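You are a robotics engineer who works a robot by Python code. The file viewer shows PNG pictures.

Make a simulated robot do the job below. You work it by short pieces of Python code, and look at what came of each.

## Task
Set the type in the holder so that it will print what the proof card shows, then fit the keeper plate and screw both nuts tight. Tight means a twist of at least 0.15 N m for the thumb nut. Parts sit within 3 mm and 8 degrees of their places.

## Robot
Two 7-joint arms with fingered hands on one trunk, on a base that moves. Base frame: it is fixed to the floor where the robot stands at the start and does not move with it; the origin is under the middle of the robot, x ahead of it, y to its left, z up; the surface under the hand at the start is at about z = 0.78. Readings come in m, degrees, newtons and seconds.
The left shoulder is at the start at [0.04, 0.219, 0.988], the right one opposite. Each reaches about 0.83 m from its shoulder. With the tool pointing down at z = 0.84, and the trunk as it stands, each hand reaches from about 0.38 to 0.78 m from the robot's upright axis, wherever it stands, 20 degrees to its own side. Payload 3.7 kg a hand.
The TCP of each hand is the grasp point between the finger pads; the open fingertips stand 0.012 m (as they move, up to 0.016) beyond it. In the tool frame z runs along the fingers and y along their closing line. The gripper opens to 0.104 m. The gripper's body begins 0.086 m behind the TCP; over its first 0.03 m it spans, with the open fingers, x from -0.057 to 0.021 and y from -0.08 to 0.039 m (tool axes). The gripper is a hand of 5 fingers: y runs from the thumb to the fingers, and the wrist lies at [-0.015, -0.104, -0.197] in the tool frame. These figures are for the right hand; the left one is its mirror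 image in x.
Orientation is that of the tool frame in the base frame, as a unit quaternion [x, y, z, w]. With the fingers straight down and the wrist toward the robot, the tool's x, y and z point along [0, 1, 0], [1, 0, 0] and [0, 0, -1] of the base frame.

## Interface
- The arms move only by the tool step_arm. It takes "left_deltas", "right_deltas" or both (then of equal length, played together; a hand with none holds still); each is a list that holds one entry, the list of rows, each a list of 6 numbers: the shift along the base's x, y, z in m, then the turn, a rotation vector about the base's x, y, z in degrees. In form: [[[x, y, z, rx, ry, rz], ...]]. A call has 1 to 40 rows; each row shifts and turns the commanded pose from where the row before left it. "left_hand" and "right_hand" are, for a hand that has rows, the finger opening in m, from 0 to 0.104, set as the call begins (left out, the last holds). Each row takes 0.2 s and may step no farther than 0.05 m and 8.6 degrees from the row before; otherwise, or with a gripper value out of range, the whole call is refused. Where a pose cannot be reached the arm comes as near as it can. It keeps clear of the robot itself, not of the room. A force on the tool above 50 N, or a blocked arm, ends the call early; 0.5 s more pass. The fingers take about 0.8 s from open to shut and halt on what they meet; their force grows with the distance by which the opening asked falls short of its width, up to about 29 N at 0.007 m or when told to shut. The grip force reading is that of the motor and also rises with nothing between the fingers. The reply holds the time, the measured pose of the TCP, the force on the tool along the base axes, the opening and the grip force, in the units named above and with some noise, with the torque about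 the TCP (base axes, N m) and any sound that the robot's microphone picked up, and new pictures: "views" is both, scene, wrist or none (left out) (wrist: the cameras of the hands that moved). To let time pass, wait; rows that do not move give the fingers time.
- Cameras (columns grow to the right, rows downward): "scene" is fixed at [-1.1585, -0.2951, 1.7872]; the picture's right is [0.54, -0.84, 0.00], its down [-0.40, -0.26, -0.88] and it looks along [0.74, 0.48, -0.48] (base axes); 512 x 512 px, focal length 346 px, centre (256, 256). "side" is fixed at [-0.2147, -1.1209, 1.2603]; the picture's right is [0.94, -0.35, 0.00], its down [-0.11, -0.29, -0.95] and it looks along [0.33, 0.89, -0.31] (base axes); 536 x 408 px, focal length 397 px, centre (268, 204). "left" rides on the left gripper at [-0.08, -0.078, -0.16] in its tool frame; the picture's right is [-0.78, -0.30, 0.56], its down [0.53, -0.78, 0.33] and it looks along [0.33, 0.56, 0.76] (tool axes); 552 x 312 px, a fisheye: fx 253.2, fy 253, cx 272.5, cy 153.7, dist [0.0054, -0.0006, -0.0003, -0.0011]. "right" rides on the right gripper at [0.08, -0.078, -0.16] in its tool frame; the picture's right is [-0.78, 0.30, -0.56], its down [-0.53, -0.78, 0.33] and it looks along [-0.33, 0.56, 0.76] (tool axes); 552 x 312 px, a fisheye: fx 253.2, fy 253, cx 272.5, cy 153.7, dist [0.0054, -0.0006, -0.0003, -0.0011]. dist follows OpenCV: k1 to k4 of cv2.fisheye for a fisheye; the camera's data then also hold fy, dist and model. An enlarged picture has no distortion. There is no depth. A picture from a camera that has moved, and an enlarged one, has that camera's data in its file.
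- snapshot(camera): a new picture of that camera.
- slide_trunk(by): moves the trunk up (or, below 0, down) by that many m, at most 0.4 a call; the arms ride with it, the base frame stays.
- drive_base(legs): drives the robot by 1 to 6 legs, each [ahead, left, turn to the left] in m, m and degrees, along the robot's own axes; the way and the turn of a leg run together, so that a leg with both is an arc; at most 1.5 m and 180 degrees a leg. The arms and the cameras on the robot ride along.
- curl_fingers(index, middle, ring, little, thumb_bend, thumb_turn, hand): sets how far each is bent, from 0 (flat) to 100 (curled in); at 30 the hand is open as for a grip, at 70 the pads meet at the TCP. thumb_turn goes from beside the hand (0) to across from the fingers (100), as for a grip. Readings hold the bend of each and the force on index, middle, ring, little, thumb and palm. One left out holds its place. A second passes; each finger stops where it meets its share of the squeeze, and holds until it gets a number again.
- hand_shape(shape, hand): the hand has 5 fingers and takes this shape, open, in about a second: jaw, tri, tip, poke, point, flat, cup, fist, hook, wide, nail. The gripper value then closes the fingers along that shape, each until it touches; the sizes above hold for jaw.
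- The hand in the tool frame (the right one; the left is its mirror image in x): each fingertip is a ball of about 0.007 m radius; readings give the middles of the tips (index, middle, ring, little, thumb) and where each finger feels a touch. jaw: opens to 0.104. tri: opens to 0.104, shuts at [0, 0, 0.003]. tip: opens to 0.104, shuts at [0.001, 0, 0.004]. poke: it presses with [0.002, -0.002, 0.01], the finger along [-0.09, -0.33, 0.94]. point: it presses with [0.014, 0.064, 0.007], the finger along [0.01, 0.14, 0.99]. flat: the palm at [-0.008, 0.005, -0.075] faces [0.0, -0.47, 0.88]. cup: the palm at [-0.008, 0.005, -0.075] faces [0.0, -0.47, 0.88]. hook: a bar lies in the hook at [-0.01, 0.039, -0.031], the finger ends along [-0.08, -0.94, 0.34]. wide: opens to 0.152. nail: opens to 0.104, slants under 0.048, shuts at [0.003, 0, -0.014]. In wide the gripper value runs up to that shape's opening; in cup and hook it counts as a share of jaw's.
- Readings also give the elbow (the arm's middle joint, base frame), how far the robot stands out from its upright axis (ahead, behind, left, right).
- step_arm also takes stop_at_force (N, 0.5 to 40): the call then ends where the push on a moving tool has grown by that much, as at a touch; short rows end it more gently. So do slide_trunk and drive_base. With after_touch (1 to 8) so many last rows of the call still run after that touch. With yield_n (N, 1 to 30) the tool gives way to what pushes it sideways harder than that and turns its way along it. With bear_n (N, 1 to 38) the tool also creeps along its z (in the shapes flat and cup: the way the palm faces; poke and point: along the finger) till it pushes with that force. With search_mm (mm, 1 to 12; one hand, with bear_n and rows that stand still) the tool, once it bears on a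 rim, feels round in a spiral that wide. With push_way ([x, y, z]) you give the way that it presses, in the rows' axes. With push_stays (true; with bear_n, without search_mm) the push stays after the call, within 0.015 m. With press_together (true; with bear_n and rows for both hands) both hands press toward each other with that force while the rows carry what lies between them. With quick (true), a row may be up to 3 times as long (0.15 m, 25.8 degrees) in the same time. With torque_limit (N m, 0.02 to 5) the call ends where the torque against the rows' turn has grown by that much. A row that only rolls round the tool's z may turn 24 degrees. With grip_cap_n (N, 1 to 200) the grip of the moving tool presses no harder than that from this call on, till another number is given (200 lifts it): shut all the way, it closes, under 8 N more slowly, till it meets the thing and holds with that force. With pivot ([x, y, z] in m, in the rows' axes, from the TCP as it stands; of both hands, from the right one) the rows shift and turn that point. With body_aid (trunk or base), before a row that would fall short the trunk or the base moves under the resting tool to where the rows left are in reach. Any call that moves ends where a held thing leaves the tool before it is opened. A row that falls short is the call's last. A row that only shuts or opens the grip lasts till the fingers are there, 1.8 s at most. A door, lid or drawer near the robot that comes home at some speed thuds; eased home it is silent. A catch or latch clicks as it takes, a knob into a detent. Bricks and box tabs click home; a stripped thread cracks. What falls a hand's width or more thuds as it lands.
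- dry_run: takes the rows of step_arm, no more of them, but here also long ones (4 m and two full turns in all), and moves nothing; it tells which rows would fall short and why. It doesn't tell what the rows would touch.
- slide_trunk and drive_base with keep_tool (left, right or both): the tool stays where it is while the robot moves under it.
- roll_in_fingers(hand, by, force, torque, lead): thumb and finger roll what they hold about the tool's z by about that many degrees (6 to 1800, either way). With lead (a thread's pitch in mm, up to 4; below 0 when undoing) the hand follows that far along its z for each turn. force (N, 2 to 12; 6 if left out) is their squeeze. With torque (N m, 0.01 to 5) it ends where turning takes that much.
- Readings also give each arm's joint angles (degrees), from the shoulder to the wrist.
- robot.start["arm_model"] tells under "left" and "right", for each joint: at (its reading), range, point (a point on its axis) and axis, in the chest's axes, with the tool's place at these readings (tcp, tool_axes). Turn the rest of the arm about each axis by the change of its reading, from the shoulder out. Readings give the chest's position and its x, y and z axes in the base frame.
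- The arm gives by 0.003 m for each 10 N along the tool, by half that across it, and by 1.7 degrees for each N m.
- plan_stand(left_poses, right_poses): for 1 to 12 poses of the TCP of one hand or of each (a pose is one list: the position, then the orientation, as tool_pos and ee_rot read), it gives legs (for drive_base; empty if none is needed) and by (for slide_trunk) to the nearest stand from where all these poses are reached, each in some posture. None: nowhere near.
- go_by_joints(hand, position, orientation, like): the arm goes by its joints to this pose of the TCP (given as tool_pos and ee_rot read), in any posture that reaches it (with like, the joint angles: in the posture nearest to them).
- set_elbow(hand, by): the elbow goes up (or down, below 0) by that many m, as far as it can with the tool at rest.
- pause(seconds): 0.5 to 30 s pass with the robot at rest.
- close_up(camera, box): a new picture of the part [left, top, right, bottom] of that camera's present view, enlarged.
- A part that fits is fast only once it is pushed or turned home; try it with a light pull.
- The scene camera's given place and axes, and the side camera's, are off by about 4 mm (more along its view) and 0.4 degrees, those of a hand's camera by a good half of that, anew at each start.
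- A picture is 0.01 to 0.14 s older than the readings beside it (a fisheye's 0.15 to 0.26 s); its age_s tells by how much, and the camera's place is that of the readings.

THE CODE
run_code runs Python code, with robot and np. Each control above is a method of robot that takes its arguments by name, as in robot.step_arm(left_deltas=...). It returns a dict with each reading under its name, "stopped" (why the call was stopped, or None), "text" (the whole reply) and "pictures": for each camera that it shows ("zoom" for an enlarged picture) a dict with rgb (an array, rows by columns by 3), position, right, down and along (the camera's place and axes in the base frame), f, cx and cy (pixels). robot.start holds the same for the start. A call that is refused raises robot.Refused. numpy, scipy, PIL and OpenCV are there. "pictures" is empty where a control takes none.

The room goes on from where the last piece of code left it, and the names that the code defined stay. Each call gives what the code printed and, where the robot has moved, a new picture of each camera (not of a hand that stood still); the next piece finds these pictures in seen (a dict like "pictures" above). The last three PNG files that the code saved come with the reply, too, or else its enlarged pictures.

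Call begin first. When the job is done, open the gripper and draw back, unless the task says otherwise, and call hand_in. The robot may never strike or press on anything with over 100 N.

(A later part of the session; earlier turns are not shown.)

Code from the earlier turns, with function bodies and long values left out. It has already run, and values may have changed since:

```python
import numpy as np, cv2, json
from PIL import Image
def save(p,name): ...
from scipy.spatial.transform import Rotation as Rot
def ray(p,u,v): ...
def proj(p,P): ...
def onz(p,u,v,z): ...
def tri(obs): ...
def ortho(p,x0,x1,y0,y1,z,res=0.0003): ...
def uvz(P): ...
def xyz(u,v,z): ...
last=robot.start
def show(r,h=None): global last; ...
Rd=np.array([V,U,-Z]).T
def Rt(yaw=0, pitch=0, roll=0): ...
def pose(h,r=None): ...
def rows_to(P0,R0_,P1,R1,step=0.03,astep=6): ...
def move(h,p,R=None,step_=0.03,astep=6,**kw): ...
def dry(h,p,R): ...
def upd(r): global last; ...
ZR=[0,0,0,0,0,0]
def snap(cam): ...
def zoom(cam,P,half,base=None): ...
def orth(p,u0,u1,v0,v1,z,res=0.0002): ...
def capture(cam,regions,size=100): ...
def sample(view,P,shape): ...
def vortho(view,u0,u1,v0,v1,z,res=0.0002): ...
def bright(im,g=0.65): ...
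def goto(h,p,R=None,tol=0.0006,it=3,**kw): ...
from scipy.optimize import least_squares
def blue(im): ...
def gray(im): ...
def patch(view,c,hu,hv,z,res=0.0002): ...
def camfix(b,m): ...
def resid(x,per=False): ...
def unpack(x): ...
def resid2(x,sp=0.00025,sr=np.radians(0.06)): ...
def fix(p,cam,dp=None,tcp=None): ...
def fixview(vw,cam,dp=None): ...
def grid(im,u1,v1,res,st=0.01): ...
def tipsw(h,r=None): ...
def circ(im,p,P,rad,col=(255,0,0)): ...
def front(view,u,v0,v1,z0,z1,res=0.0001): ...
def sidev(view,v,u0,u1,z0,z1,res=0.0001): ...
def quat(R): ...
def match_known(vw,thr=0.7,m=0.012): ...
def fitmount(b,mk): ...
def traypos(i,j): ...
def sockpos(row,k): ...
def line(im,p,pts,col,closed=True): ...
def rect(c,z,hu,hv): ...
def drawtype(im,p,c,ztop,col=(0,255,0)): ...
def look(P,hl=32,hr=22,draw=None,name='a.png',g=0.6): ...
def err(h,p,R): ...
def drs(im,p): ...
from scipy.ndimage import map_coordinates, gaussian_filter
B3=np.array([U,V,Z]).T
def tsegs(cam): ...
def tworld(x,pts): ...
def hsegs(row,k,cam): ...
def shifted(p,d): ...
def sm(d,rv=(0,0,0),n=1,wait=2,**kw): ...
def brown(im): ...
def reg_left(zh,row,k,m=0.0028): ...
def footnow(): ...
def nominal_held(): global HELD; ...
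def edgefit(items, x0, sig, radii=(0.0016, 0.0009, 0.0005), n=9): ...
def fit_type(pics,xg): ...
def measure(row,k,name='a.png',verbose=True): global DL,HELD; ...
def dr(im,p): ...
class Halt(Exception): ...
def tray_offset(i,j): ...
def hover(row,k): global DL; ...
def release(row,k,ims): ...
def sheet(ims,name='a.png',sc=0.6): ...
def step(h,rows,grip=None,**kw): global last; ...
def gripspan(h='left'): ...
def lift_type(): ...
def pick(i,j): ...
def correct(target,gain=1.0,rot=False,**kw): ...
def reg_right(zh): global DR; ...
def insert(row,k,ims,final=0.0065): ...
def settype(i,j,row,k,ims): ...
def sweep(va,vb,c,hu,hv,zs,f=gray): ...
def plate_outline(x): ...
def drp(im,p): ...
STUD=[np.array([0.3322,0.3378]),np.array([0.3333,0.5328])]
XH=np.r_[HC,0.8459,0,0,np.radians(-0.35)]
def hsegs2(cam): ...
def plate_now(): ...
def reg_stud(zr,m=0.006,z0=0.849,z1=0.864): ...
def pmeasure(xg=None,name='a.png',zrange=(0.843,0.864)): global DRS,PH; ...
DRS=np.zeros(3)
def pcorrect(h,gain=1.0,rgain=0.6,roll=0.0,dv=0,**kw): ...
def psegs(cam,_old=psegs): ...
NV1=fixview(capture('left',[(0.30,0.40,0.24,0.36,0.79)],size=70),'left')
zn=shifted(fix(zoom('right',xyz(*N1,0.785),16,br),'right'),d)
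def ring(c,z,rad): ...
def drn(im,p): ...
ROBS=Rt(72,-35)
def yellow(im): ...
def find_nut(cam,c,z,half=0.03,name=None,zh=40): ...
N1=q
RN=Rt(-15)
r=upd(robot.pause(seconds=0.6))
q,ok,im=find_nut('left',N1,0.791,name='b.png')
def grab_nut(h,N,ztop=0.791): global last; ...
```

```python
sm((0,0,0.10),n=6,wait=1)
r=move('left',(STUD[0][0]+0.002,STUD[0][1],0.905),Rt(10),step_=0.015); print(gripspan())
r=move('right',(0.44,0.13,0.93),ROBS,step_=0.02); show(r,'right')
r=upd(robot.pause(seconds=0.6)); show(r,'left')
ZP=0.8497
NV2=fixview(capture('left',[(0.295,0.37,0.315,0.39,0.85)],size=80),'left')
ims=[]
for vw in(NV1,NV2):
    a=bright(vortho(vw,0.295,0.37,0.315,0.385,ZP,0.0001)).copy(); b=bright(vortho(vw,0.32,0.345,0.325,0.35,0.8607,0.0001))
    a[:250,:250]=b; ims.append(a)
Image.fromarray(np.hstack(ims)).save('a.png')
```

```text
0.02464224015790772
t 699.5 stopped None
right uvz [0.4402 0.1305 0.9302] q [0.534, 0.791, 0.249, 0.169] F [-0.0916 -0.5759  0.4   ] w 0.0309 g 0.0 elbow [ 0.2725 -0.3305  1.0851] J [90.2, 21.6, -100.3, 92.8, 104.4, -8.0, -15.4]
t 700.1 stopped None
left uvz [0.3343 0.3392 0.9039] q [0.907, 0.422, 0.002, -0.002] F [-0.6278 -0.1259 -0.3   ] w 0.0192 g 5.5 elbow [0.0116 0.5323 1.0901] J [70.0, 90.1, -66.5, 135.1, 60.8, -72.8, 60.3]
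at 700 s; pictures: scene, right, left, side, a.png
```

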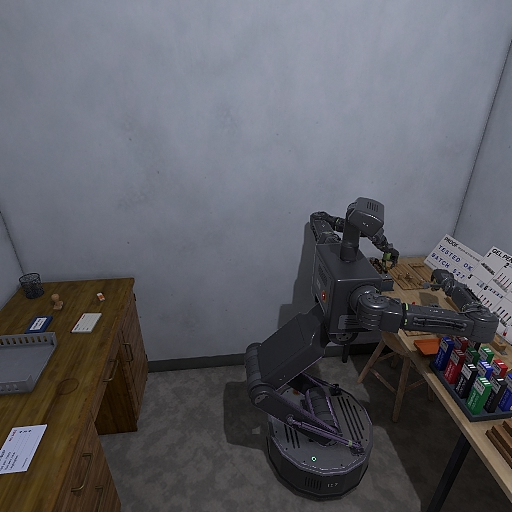

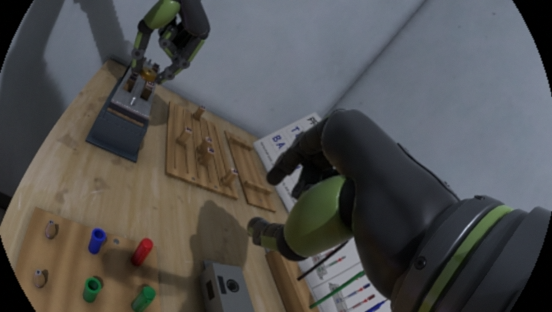

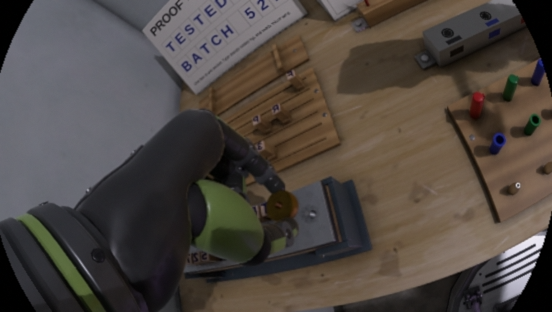

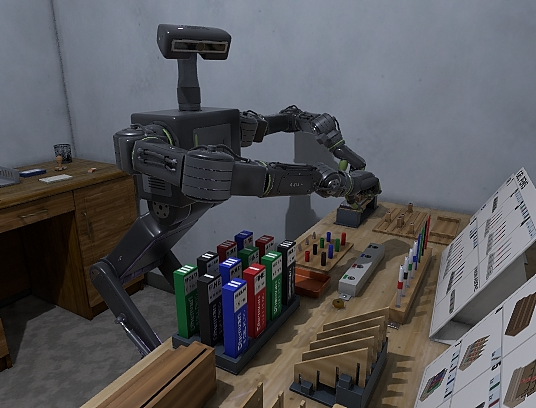

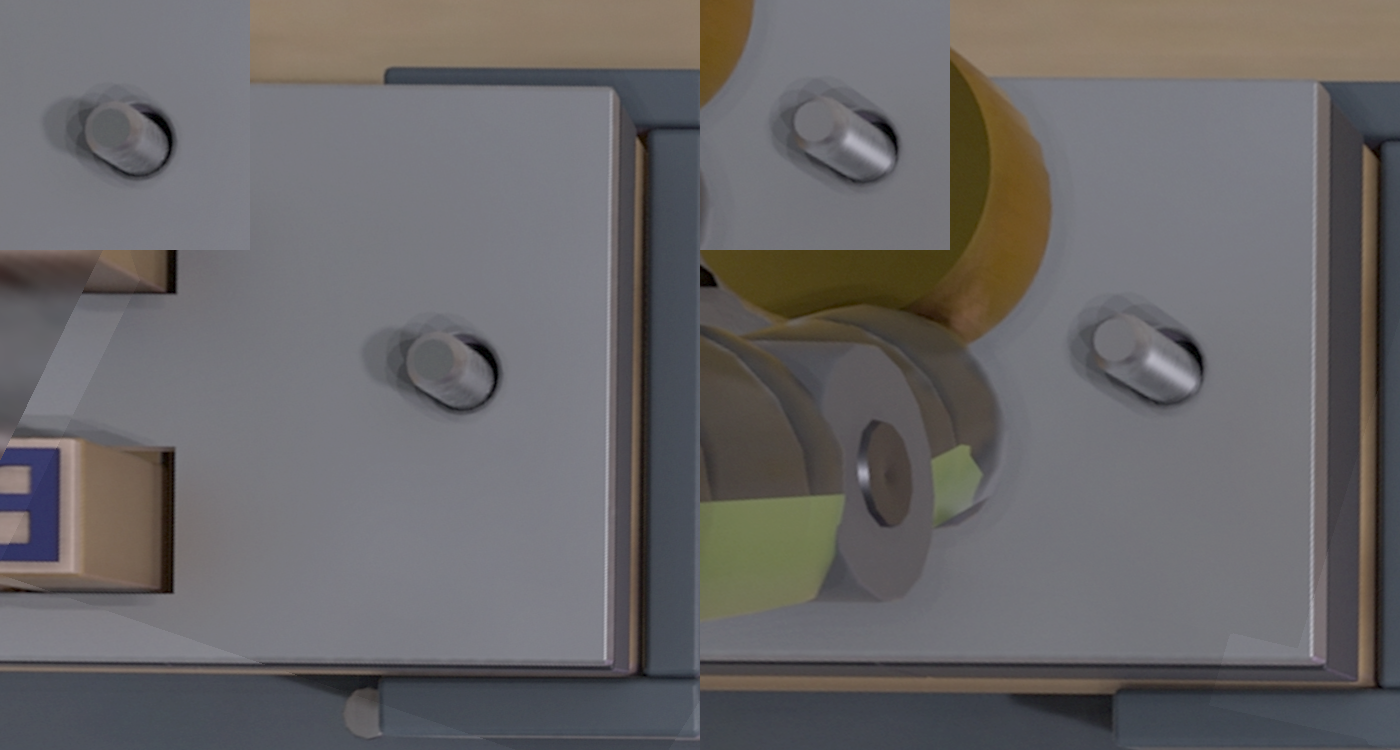

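```python
NH=0.0095
def nsegs(x,p,cam):
    o=uvz(p['position'])-x[:3]; az=np.arctan2(o[1],o[0]); S_=[]
    def arc(rad,h,a0,a1,n):
        a=np.radians(np.linspace(a0,a1,n+1))+az; q=np.stack([rad*np.cos(a),rad*np.sin(a),np.full(n+1,h)],1)*[1/np.cos(np.radians((a1-a0)/n/4))]*1
        q[:,2]=h; return [(q[i],q[i+1]) for i in range(n)]
    if cam=='left': S_=arc(0.0118,NH,10,110,6)+arc(0.0118,NH,190,290,6)+arc(0.0121,0,5,80,5)+arc(0.0032,NH,0,360,10)
    else: S_=arc(0.0118,NH,-60,60,7)+arc(0.0118,NH,120,240,7)+arc(0.0121,0,-60,60,7)+arc(0.0032,NH,0,360,8)
    return np.array(S_)
def reg_plate_left(zl,ref,corners,m=0.004):
    got=[]
    for c in corners:
        T=gray(patch(ref,c,0.004,0.003,ZP,0.0001)); I=gray(patch(dict(base=zl,tiles=[]),c,0.004+m,0.003+m,ZP,0.0001))
        M=cv2.matchTemplate(cv2.GaussianBlur(I,(0,0),1.5),cv2.GaussianBlur(T,(0,0),1.5),cv2.TM_CCOEFF_NORMED); _,mx,_,(x_,y_)=cv2.minMaxLoc(M)
        got.append((m-y_*1e-4,m-x_*1e-4,mx))
    return np.array(got)
NHELD=None; NDL=np.zeros(3)
def nut_now():
    P,Rm=pose('left'); Rq=B3.T@Rm
    return np.r_[uvz(P)-NDL+Rq@NHELD[0],Rot.from_matrix(Rq@NHELD[1]).as_rotvec()]
REF={0:(NV2,[(0.3610,0.3255),(0.3055,0.3255)],np.array([0.3327,0.3387])-STUD[0])}
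def nmeasure(si,xg=None,name='a.png'):
    global NHELD,NDL,DRS
    st=STUD[si]; bl=fix(snap('left'),'left'); br=fix(snap('right'),'right')
    x0=nut_now() if xg is None else xg
    zl=fix(zoom('left',xyz(st[0],st[1],0.856),52,bl),'left'); zr=fix(zoom('right',xyz(st[0],st[1],0.863),18,br),'right')
    g=reg_plate_left(zl,*REF[si][:2]); good=g[g[:,2]>0.8]
    dl=np.r_[good[:,:2].mean(0)+REF[si][2],0] if len(good) else NDL
    x0=x0.copy(); x0[:3]+=NDL-dl; NDL=dl; zl=shifted(zl,dl)
    d,q0=reg_stud_si(si,zr,br)
    if q0>0.7: DRS=d
    zr=shifted(zr,DRS); best=None
    for dx in [np.zeros(6)]+[np.r_[a*.0012,0,0,0,0,0] for a in(1,-1)]+[np.r_[0,a*.0012,0,0,0,0] for a in(1,-1)]+[np.r_[0,0,a*.0012,0,0,0] for a in(1,-1)]:
        xs=x0+dx; sl=nsegs(xs,zl,'left'); sr=nsegs(xs,zr,'right')
        x,q=edgefit([(zl,lambda x:tworld(x,sl)),(zr,lambda x:tworld(x,sr))],xs,np.r_[[0.002]*3,0.08,0.08,0.0001],radii=(0.002,0.0012,0.0007,0.0005),n=4)
        if best is None or q>best[1]: best=(x,q,sl,sr)
        if best[1]>0.8: break
    x,q,sl,sr=best; ims=[]
    for pz,sg_ in((zl,sl),(zr,sr)):
        im=bright(pz['rgb'],0.6).copy()
        for sg in tworld(x,sg_): line(im,pz,sg,(0,255,0),False)
        line(im,pz,ring(st,0.8607,0.002),(255,0,0)); line(im,pz,ring(st,ZP,0.003),(255,0,0)); ims.append(im)
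    if name: Image.fromarray(np.hstack(ims)).save(name)
    ax=Rot.from_rotvec(x[3:]).apply([0,0,1])
    print('gL',np.round(g*[1000,1000,1],2).tolist(),'dR',np.round(DRS*1000,1),round(q0,2),'| nut-studtop',np.round((x[:3]-np.r_[st,0.8607])*1000,2),'axis lean u,v',np.round(np.degrees(ax[:2]),1),'q',round(q,2))
    P,Rm=pose('left'); Rq=B3.T@Rm; NHELD=(Rq.T@(x[:3]-(uvz(P)-NDL)),Rq.T@Rot.from_rotvec(x[3:]).as_matrix())
    return x,q,np.hstack(ims)
def reg_stud_si(si,zr,br):
    if si==0: return reg_stud(zr,z0=0.8505,z1=0.8625)
r=move('left',(STUD[0][0]+0.001,STUD[0][1],0.878),Rt(10),step_=0.005,stop_at_force=2.5); upd(robot.pause(seconds=0.6))
p=uvz(pose('left')[0]); x,q,im=nmeasure(0,np.r_[p+[-0.001,0,-0.0095],0,0,0])
```

```text
gL [[-1.0, -1.2, 0.89], [0.2, -1.3, 0.99]] dR [-1.7  0.   1.3] 0.51 | nut-studtop [-1.75 -0.06  5.82] axis lean u,v [0.1 0.5] q 0.91
at 702 s; pictures: scene, left, side, a.png
```

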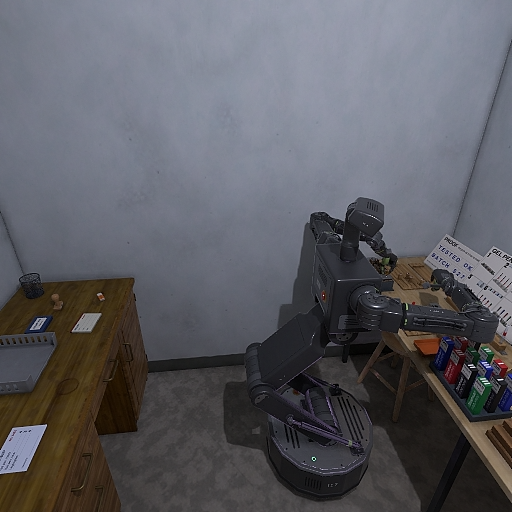

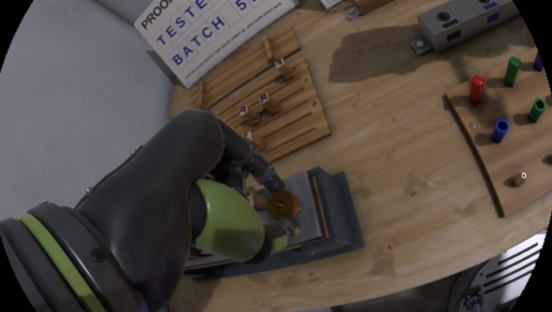

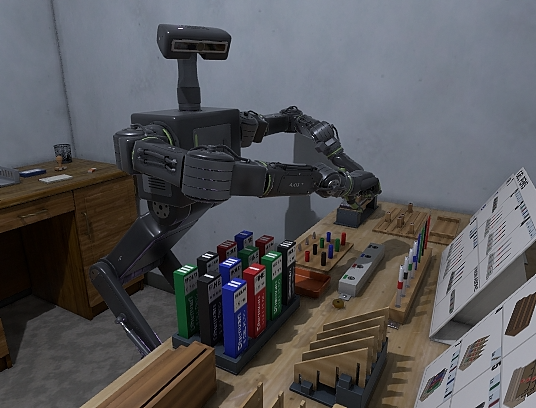

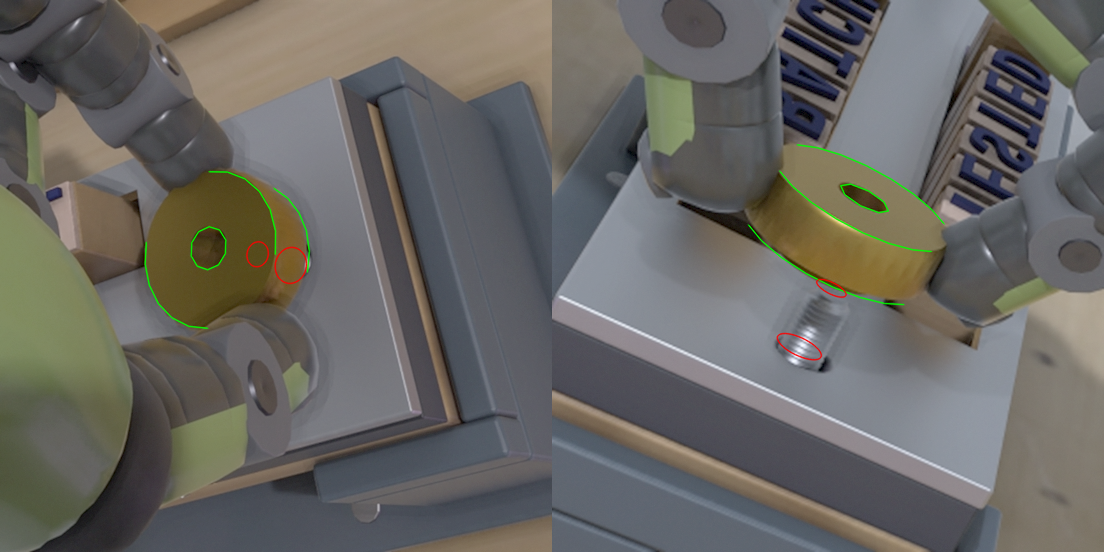

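```python
XPL=XH+np.r_[0.0003,0,0.0038,0,0,0]
def plsegs():
    L,W=0.1124,0.029
    return np.array([((-W+.002,-L,-0.004),(0,-L,-0.004)),((0,-L,-0.004),(W-.002,-L,-0.004)),((-W,-L+.002,0),(-W,-L+0.03,0)),((W,-L+.002,0),(W,-L+0.03,0)),((-W,-L,-0.0005),(-W,-L,-0.0035)),((W,-L,-0.0005),(W,-L,-0.0035)),((-W+.002,-L,-0.0128),(W-.002,-L,-0.0128))])
def reg_stud_si(si,zr,br):
    if si==1: zr=fix(zoom('right',xyz(*STUD[0],0.85),22,br),'right')
    best=None
    for x0 in[(DRS[0],DRS[2]),(0,0),(-0.0012,0),(0.0012,0),(0,0.0012),(0,-0.0012),(-0.0018,0.0012)]:
        d,q=edgefit([(zr,lambda x:tworld(XPL+np.r_[x[0],0,x[1],0,0,0],plsegs()))],np.array(x0,float),np.array([0.002,0.002]),radii=(0.0015,0.0008,0.0005))
        if best is None or q>best[1]: best=(d,q)
        if q>0.9: break
    return np.array([best[0][0],0,best[0][1]]),best[1]
def ncorrect(si,h,gain=0.6,**kw):
    x=nut_now(); d=np.r_[STUD[si],0.8607+h]-x[:3]; d[:2]*=gain
    r=sm(d,n=int(max(1,np.ceil(np.linalg.norm(d)/0.002))),**kw); upd(robot.pause(seconds=0.5)); return r
x,q,im1=nmeasure(0,name=None)
ncorrect(0,0.003,stop_at_force=2)
x,q,im2=nmeasure(0,name=None); Image.fromarray(np.vstack([im1,im2])).save('a.png')
```

```text
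gL [[-0.9, -1.2, 0.89], [0.2, -1.3, 0.99]] dR [-1.   0.   0.6] 0.73 | nut-studtop [-2.21 -0.66  6.8 ] axis lean u,v [0.3 0.7] q 0.87
gL [[-0.6, -0.8, 0.88], [0.0, -0.7, 0.99]] dR [-1.   0.   0.5] 0.73 | nut-studtop [-0.51 -0.56  3.68] axis lean u,v [0.7 0.6] q 0.81
at 704 s; pictures: scene, left, side, a.png
```

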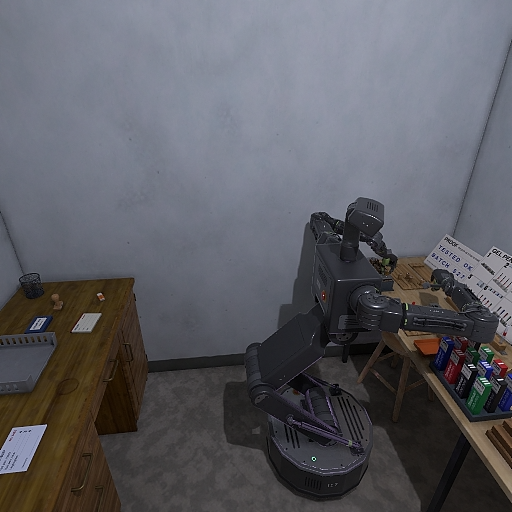

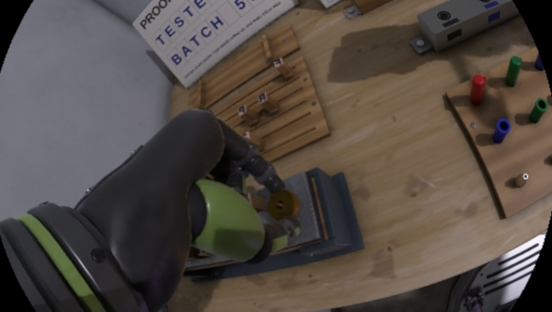

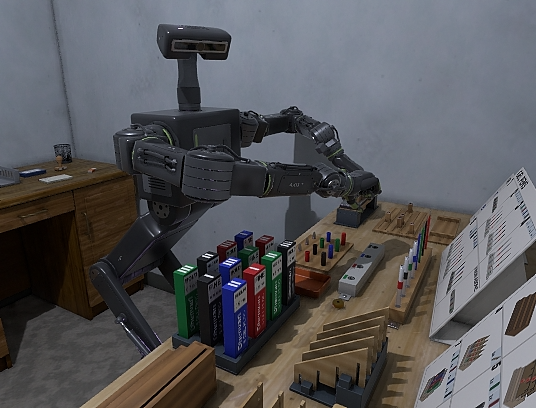

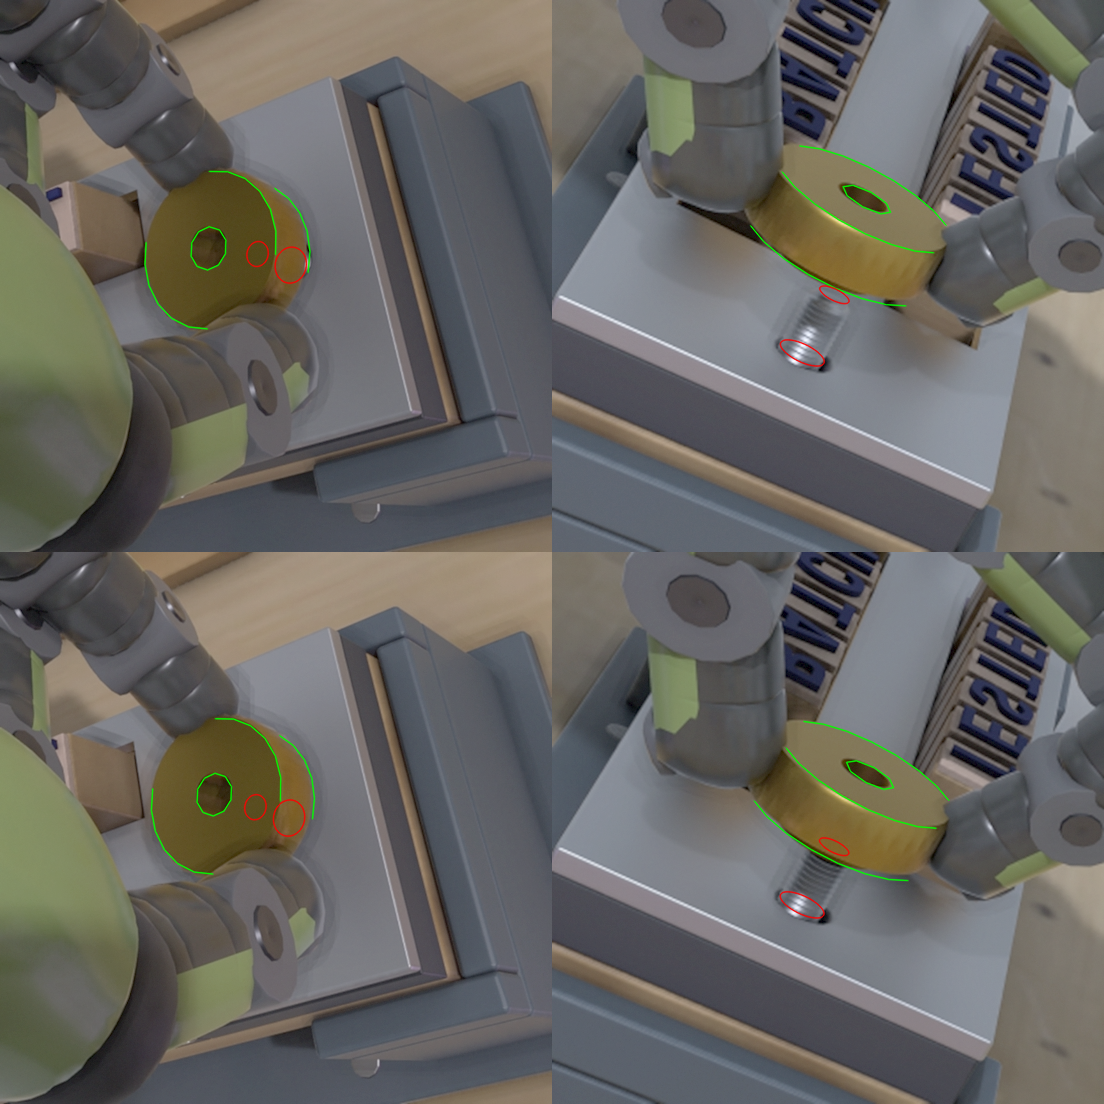

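```python
sm((0.0003,0.0003,-0.002),n=2,wait=1)
r=sm((0,0,-0.007),n=14,wait=0,stop_at_force=2.5); r=upd(robot.pause(seconds=0.6)); print('F',uvz(r['left_mean force']),r['left_finger forces'],r['left_touch'])
x,q,im=nmeasure(0)
```

```text
F [-0.529  -1.5795 -0.02  ] [5.8, 0.0, 0.1, 0.0, 6.1, 0.0] [[0.0002, 0.0121, 0.0049], None, None, None, [-0.0003, -0.0131, 0.0035]]
gL [[-2.1, -0.4, 0.77], [-0.9, -0.2, 0.98]] dR [-1.1  0.   0.7] 0.71 | nut-studtop [ 0.07 -0.17 -4.68] axis lean u,v [-0.   0.1] q 0.82
at 708 s; pictures: scene, left, side, a.png
```

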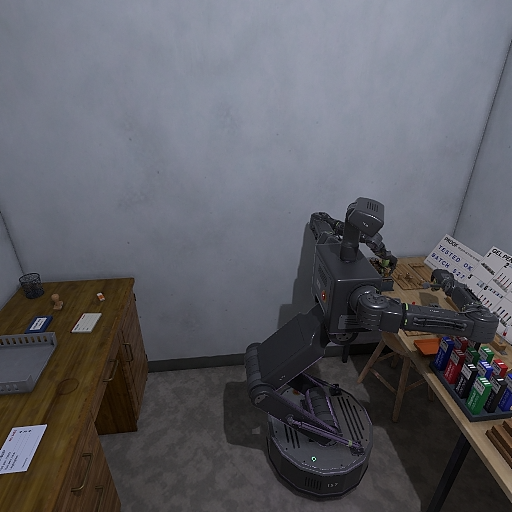

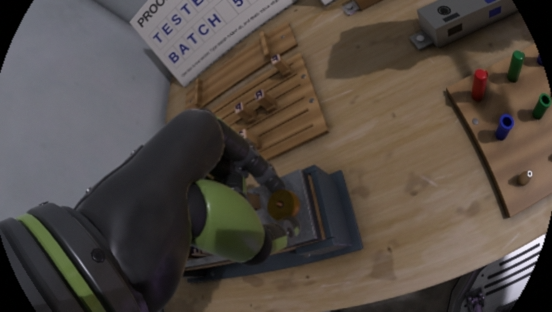

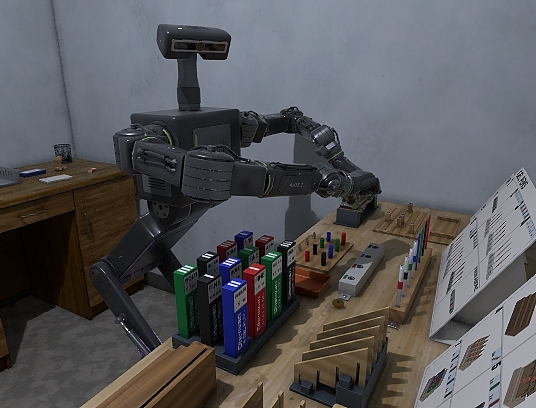

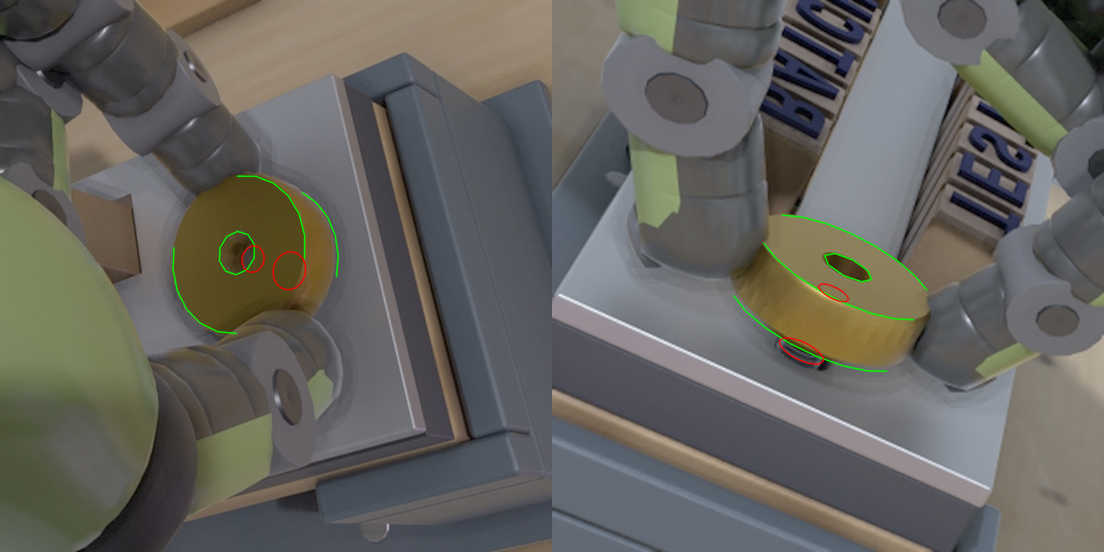

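```python
r=sm((0,-0.0005,-0.005),n=12,wait=0,stop_at_force=3); r=upd(robot.pause(seconds=0.6)); print('F',uvz(r['left_mean force']),r['left_finger forces'],r['left_touch'])
x,q,im=nmeasure(0)
```

```text
[stop] stopped in row 9 (left hand): the force on the too
F [-1.0601  0.0279  1.55  ] [5.4, 0.1, 0.1, 0.0, 6.8, 0.0] [[0.0001, 0.0118, 0.0034], None, None, None, [-0.0012, -0.0129, 0.0029]]
gL [[-1.6, 0.5, 0.76], [-0.7, 0.6, 0.98]] dR [-1.   0.   0.7] 0.76 | nut-studtop [ 0.09 -0.03 -4.7 ] axis lean u,v [0.1 0. ] q 0.81
at 711 s; pictures: scene, side, a.png
```

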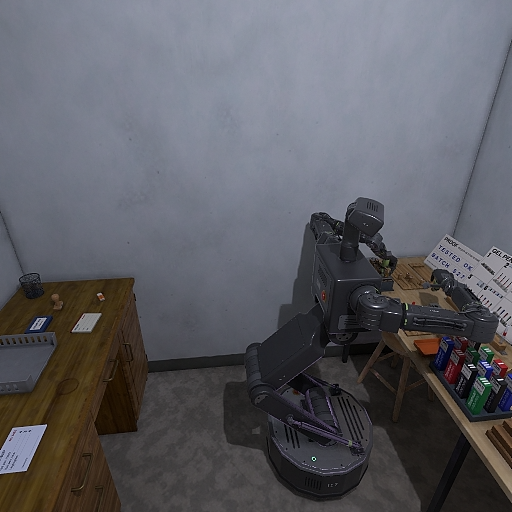

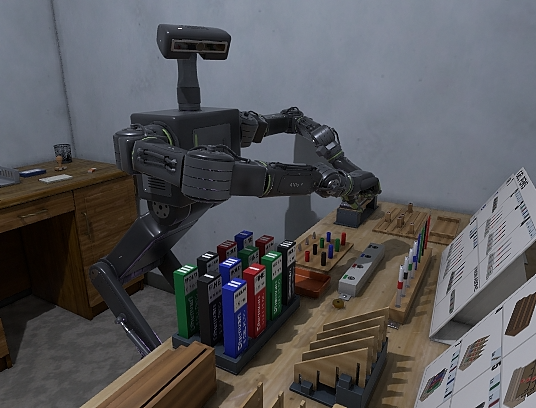

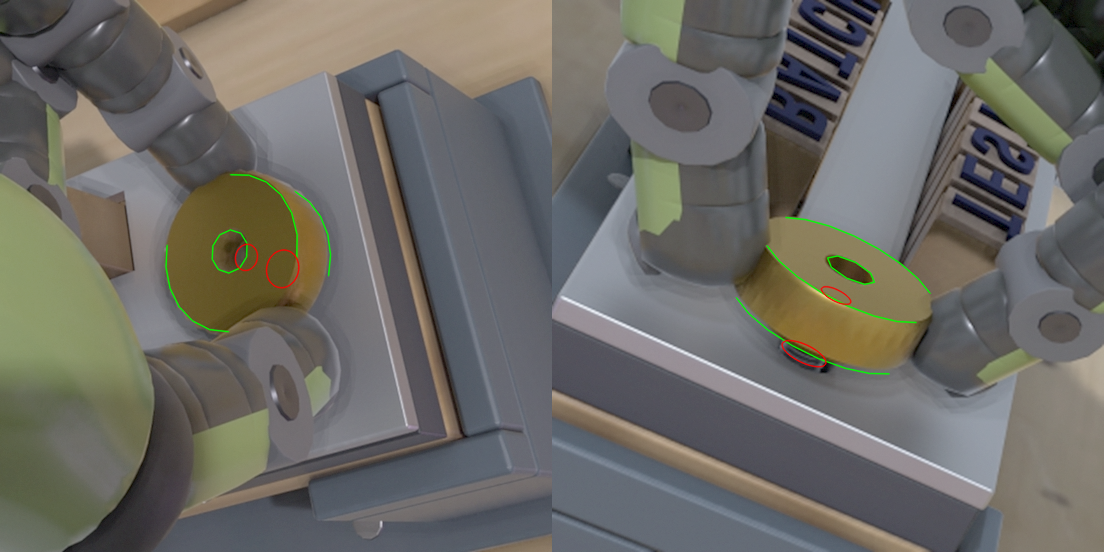

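```python
r=upd(robot.roll_in_fingers(hand='left',by=360,force=6,torque=0.1,lead=1.0)); print(r['text'][:900]); print([k for k in r if not k.startswith(('left_','right_'))])
upd(robot.pause(seconds=0.5))
x,q,im=nmeasure(0,xg=x+np.r_[0,0,-0.0008,0,0,0])
```

```text
t: 731.8
left_tool_pos: [0.4748, -0.0369, 0.8648]
left_ee_rot: [0.907, 0.422, 0.001, -0.003]
left_contact_force: [0.1, -0.6, -0.6]
left_torque: [0.0, 0.02, -0.02]
left_gripper_width: 0.0263
left_grasp_force: 0.0
left_shape: tip
left_bend: [59.0, 96.0, 97.0, 99.0, 59.0, 100.0]
left_finger forces: [0.1, 0.0, 0.1, 0.1, 0.0, 0.0]
left_fingertips: [[-0.0011, 0.0195, 0.0044], [0.0078, -0.0033, -0.0523], [0.0254, -0.006, -0.0587], [0.0365, -0.0071, -0.0653], [0.0002, -0.0252, 0.0025]]
left_joint angles: [64.8, 90.1, -70.4, 135.0, 53.1, -67.5, 64.1]
left_elbow: [0.4147, 0.3323, 1.0871]
right_tool_pos: [0.3825, -0.2544, 0.9297]
right_ee_rot: [0.533, 0.791, 0.249, 0.168]
right_contact_force: [-0.2, -0.1, 0.2]
right_torque: [0.01, 0.01, 0.01]
right_gripper_width: 0.0309
right_grasp_force: 0.1
right_shape: tip
right_bend: [58.0, 93.0, 95.0, 96.0, 58.0, 100.0]
right_finger forces: [0.0, 0.0, 0.1, 0.0
['stopped', 'text', 't', 'trunk travel left (down, up)', 'robot x, y, heading', 'stands out', 'chest position', 'chest axes', 'fingers rolled', 'strokes', 'pictures']
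gL [[-4.0, -1.6, 0.63], [-0.7, -0.4, 0.96]] dR [-0.5  0.   0.7] 0.76 | nut-studtop [ 0.09  0.02 -6.09] axis lean u,v [-0.3  0.1] q 0.83
at 732 s; pictures: scene, left, side, a.png
```

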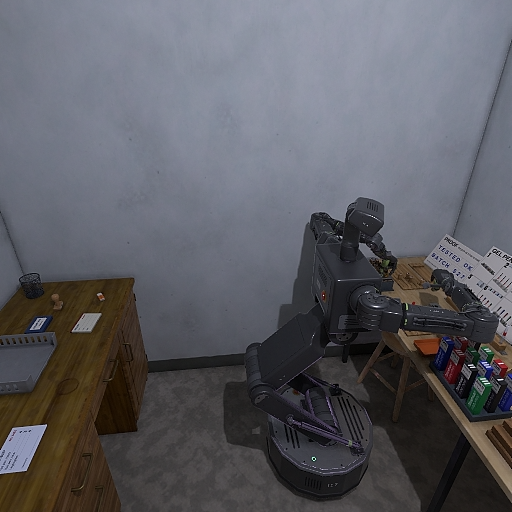

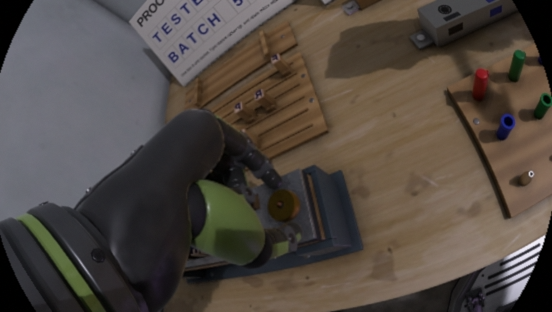

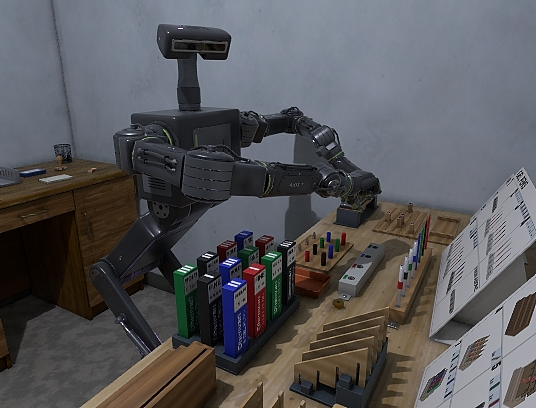

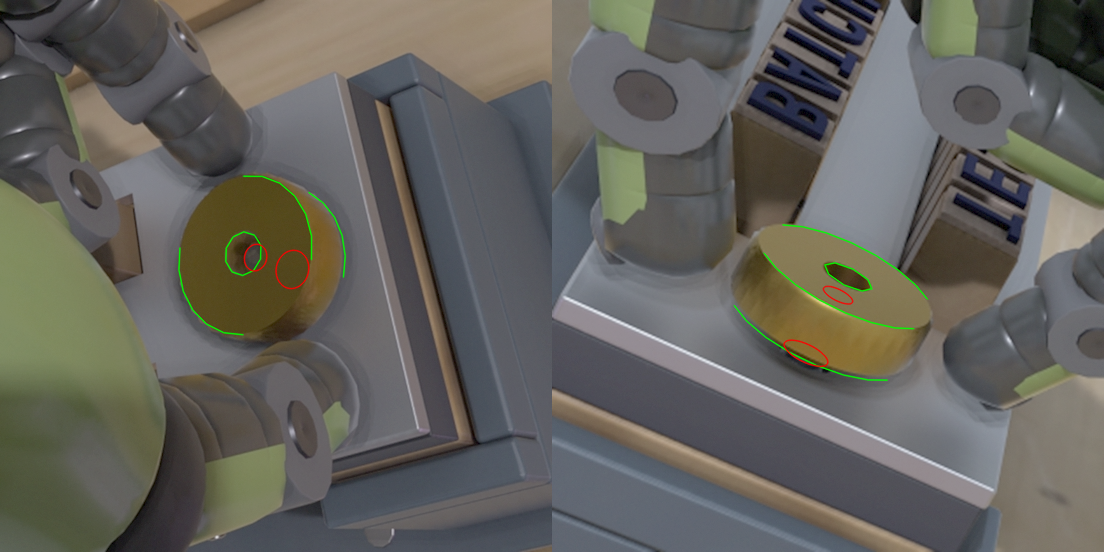

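```python
def tail(r): print([l for l in r['text'].split('\n') if not l.startswith(('left_','right_','trunk','robot x','stands','chest'))],'stopped',r['stopped'],'z',uvz(r['left_tool_pos']))
tail(r)
for i in range(2):
    r=upd(robot.roll_in_fingers(hand='left',by=540,force=6,torque=0.1,lead=1.0)); tail(r); upd(robot.pause(seconds=0.5))
    x,q,im=nmeasure(0,xg=x+np.r_[0,0,-0.0015,0,0,0])
    if r['stopped'] or x[2]-0.8607<-0.0095: break
```

```text
['t: 731.8', 'fingers rolled: 357.0', 'strokes: 10'] stopped None z [0.3335 0.34   0.8648]
['t: 764.9', 'fingers rolled: 538.0', 'strokes: 15'] stopped None z [0.334  0.3383 0.8634]
gL [[-1.9, -0.5, 0.62], [1.4, 0.7, 0.95]] dR [-0.3  0.   0.8] 0.78 | nut-studtop [ 0.15  0.09 -8.09] axis lean u,v [0.3 0.2] q 0.76
['t: 807.0', 'fingers rolled: 408.0', 'strokes: 13', 'stopped: the twist at the wrist rose to the torque asked for'] stopped the twist at the wrist rose to the torque asked for z [0.3348 0.3406 0.8621]
gL [[-0.1, 2.2, 0.21], [1.0, 4.0, 0.88]] dR [-0.2  0.   0.6] 0.81 | nut-studtop [-0.34 -4.39 -6.71] axis lean u,v [0.  0.4] q 0.81
at 808 s; pictures: scene, left, side, a.png
```

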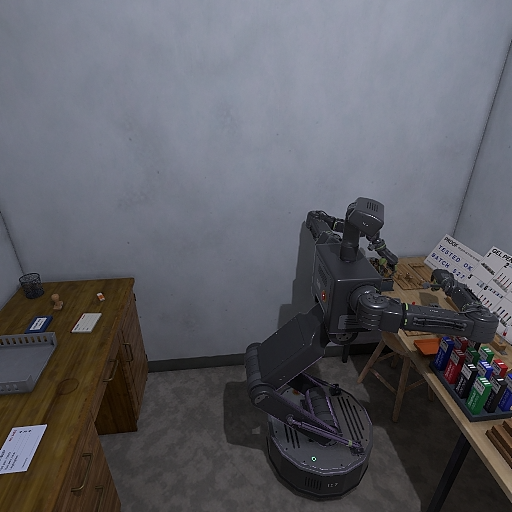

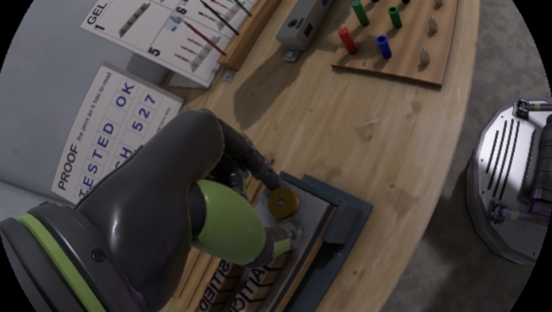

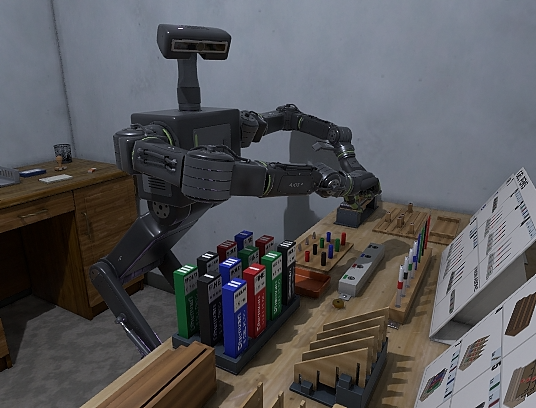

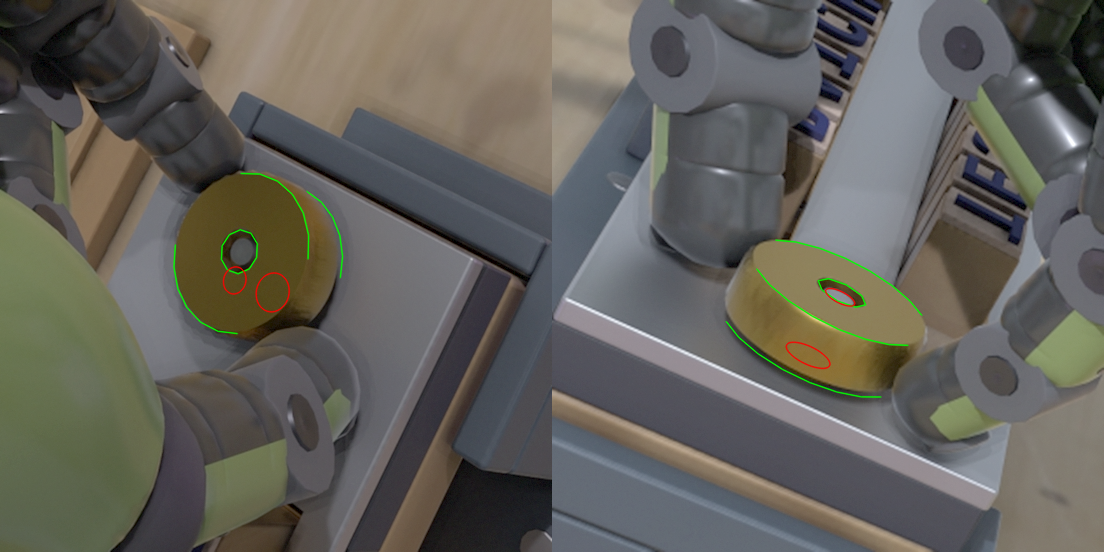

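```python
show(last,'left'); print(np.degrees(uvz(Rot.from_matrix(pose('left')[1]@Rd.T).as_rotvec())),last['left_fingertips'],last['left_finger forces'])
sm((0,0,0.04),n=5,wait=1); r=move('left',(STUD[0][0]+0.002,STUD[0][1],0.905),Rt(25)); upd(robot.pause(seconds=0.6))
br=fix(snap('right'),'right'); zr=fix(zoom('right',xyz(*STUD[0],0.855),18,br),'right'); d,q0=reg_stud_si(0,zr,br); print(d,q0); zr=shifted(zr,d)
a=bright(sidev(dict(base=zr,tiles=[]),STUD[0][1]-0.012,STUD[0][0]-0.0175,STUD[0][0]+0.0175,0.838,0.873,0.00005))
b=bright(sidev(dict(base=zn,tiles=[]),0.2726-0.012,0.3457-0.0185,0.3457+0.0165,0.769,0.804,0.00005))
Image.fromarray(np.hstack([a,b])).save('a.png')
sd_=snap('side'); u_,v_=proj(sd_,xyz(*STUD[0],0.855))[0]
z=robot.close_up(camera='side',box=[int(u_-30),int(v_-22),int(u_+30),int(v_+23)])['pictures']['zoom']; Image.fromarray(cv2.resize(bright(z['rgb']),None,fx=2,fy=2,interpolation=cv2.INTER_CUBIC)).save('b.png')
```

```text
t 807.5 stopped None
left uvz [0.3349 0.3406 0.862 ] q [1.0, 0.031, 0.0, 0.001] F [-0.1259  0.6278  0.3   ] w 0.0305 g 0.1 elbow [-0.0058  0.5321  1.0963] J [61.4, 94.2, -68.3, 120.6, 95.0, -46.5, -11.3]
[ -0.0398  -0.1095 -36.4488] [[-0.0007, 0.021, 0.0024], [0.0074, -0.0027, -0.0594], [0.0258, -0.0048, -0.0642], [0.0363, -0.006, -0.07], [-0.0023, -0.022, 0.0025]] [0.3, 0.1, 0.0, 0.0, 0.5, 0.0]
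[-0.0002  0.      0.0006] 0.8253968253968254
at 812 s; pictures: scene, left, side, a.png, b.png
```

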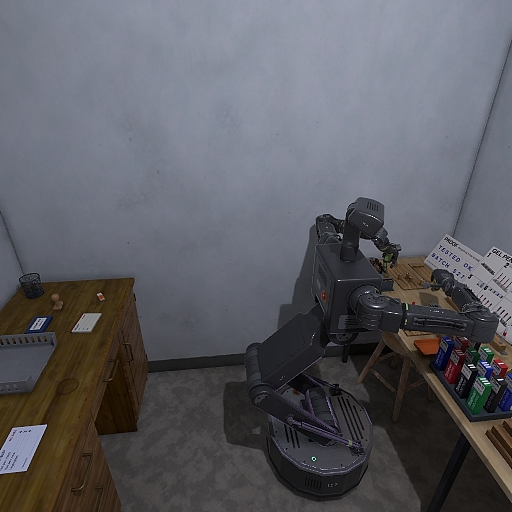

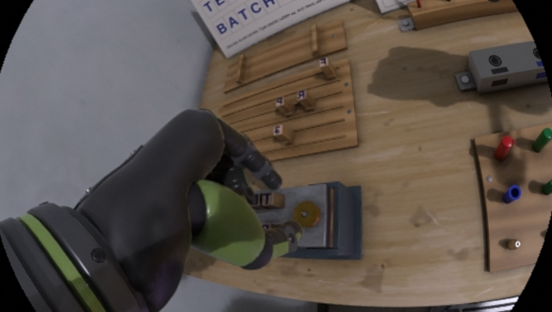

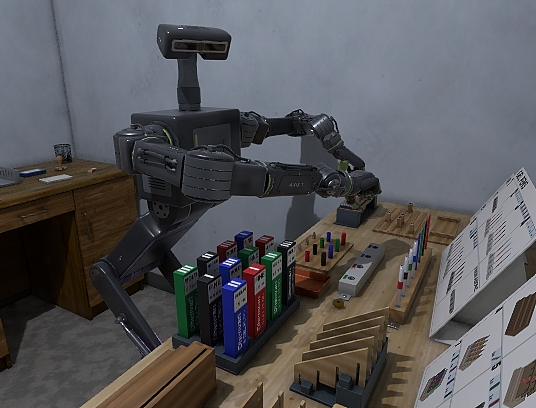

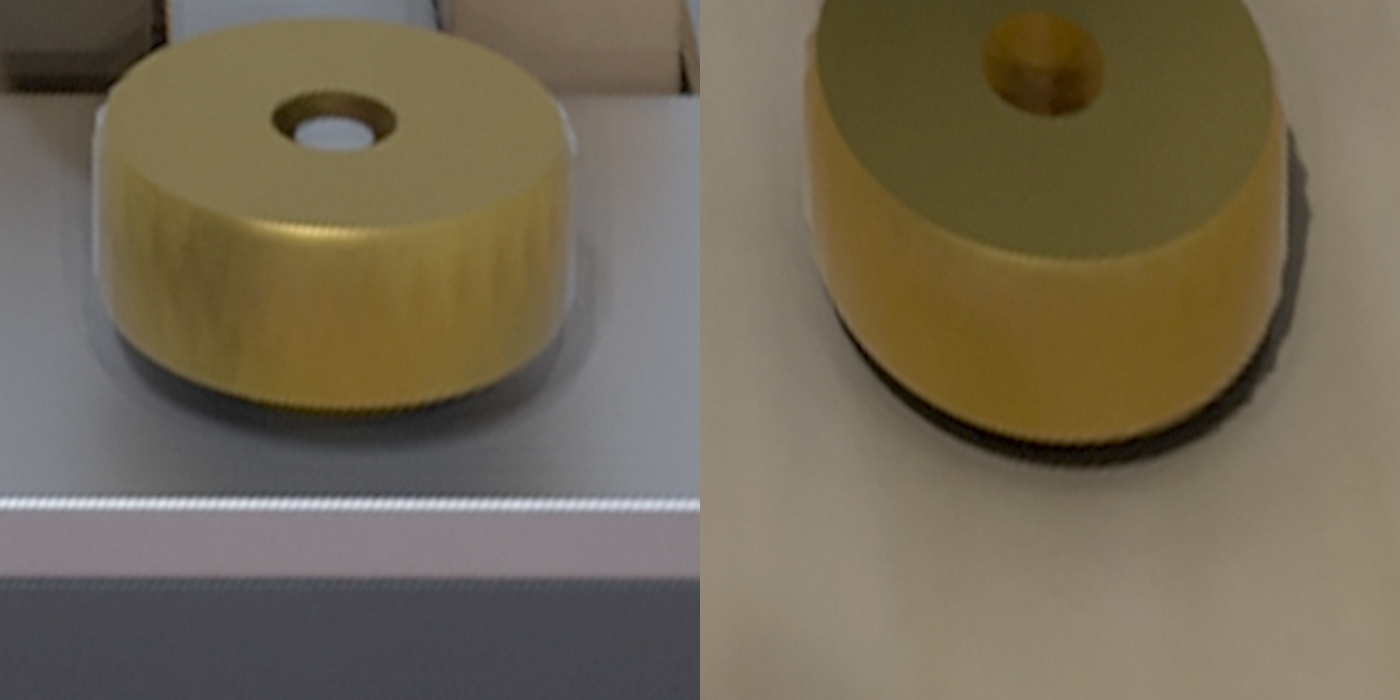

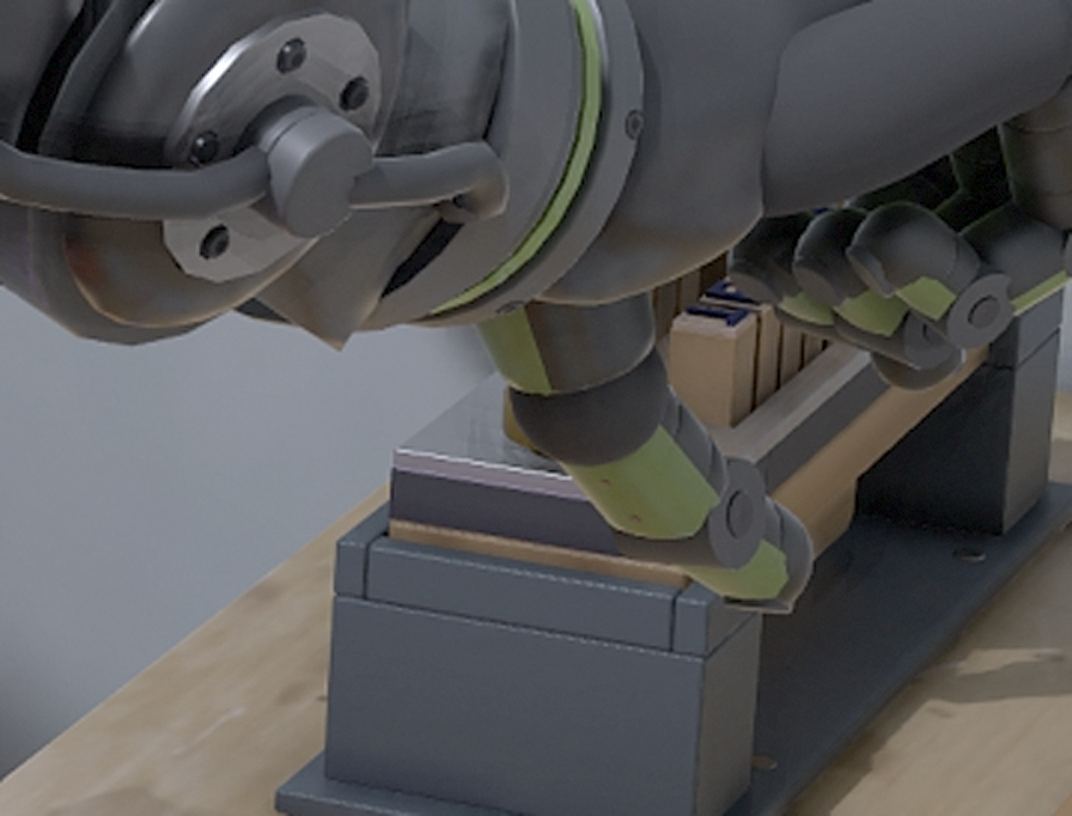

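```python
def nut_apparent(si):
    q,ok,im=find_nut('left',STUD[si],0.8618,half=0.025); return q,ok,im
def centre_on(si,yaw,zt=0.8628):
    st=STUD[si]; R=Rt(yaw)
    move('left',(st[0]+0.001,st[1],0.90),R,grip=0.033)
    r=move('left',(st[0]+0.001,st[1],0.876),R,step_=0.005,stop_at_force=3); upd(robot.pause(seconds=0.5))
    q,ok,im=nut_apparent(si); mid=uvz(tipsw('left'))[[0,4]].mean(0); e=q-mid[:2]
    r=sm((e[0]*0.6,e[1]*0.6,zt+0.001-uvz(pose('left')[0])[2]),n=8,wait=1,stop_at_force=2.5)
    for it in range(6):
        upd(robot.pause(seconds=0.5)); q,ok,im=nut_apparent(si); mid=uvz(tipsw('left'))[[0,4]].mean(0); e=np.r_[q-mid[:2],zt-uvz(pose('left')[0])[2]]
        print(' centring',np.round(e*1000,1),round(ok,2),last['left_finger forces'])
        if np.abs(e).max()<0.001 or it==5: break
        sm(e*0.5)
    return im
def torque(n=4):
    T=[];F=[]
    for i in range(n):
        r=upd(robot.pause(seconds=0.5)); T.append(r['left_torque'][2]); F.append(uvz(r['left_mean force']))
    return float(np.mean(T)),np.mean(F,0)
def yaw_now(): return float(np.degrees(uvz(Rot.from_matrix(pose('left')[1]@Rd.T).as_rotvec()))[2])
im=centre_on(0,28); Image.fromarray(im).save('b.png')
print('free',torque(6))
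r=step('left',[ZR]*4,grip=0.0,grip_cap_n=16); T0,F=torque(); print('gripped',T0,F,last['left_finger forces'],last.get('left_touch'))
ps=look(xyz(*STUD[0],0.858),hl=40,hr=18)
```

```text
centring [-0.5 -3.1 -3.1] 1.0 [0.0, 0.0, 0.1, 0.0, 0.0, 0.0]
 centring [-0.1 -1.3 -2. ] 1.0 [0.0, 0.1, 0.0, 0.1, 0.0, 0.0]
 centring [-1.1 -2.1 -1. ] 1.0 [0.0, 0.1, 0.0, 0.0, 0.1, 0.1]
 centring [ 1.  -0.2  0. ] 1.0 [0.0, 0.0, 0.0, 0.0, 0.0, 0.0]
 centring [1.4 1.6 0.7] 1.0 [0.0, 0.0, 0.1, 0.0, 0.0, 0.0]
 centring [ 0.5  0.1 -0.4] 1.0 [1.4, 0.1, 0.0, 0.1, 0.0, 0.0]
free (0.018333333333333333, array([-0.0687,  0.1229,  1.205 ]))
gripped 0.0525 [-1.2226  1.6427  1.3975] [16.0, 0.0, 0.1, 0.1, 14.9, 0.0] [[-0.0015, 0.0122, 0.0054], None, None, None, [0.0003, -0.0131, 0.0034]]
at 831 s; pictures: scene, left, side, b.png, a.png
```

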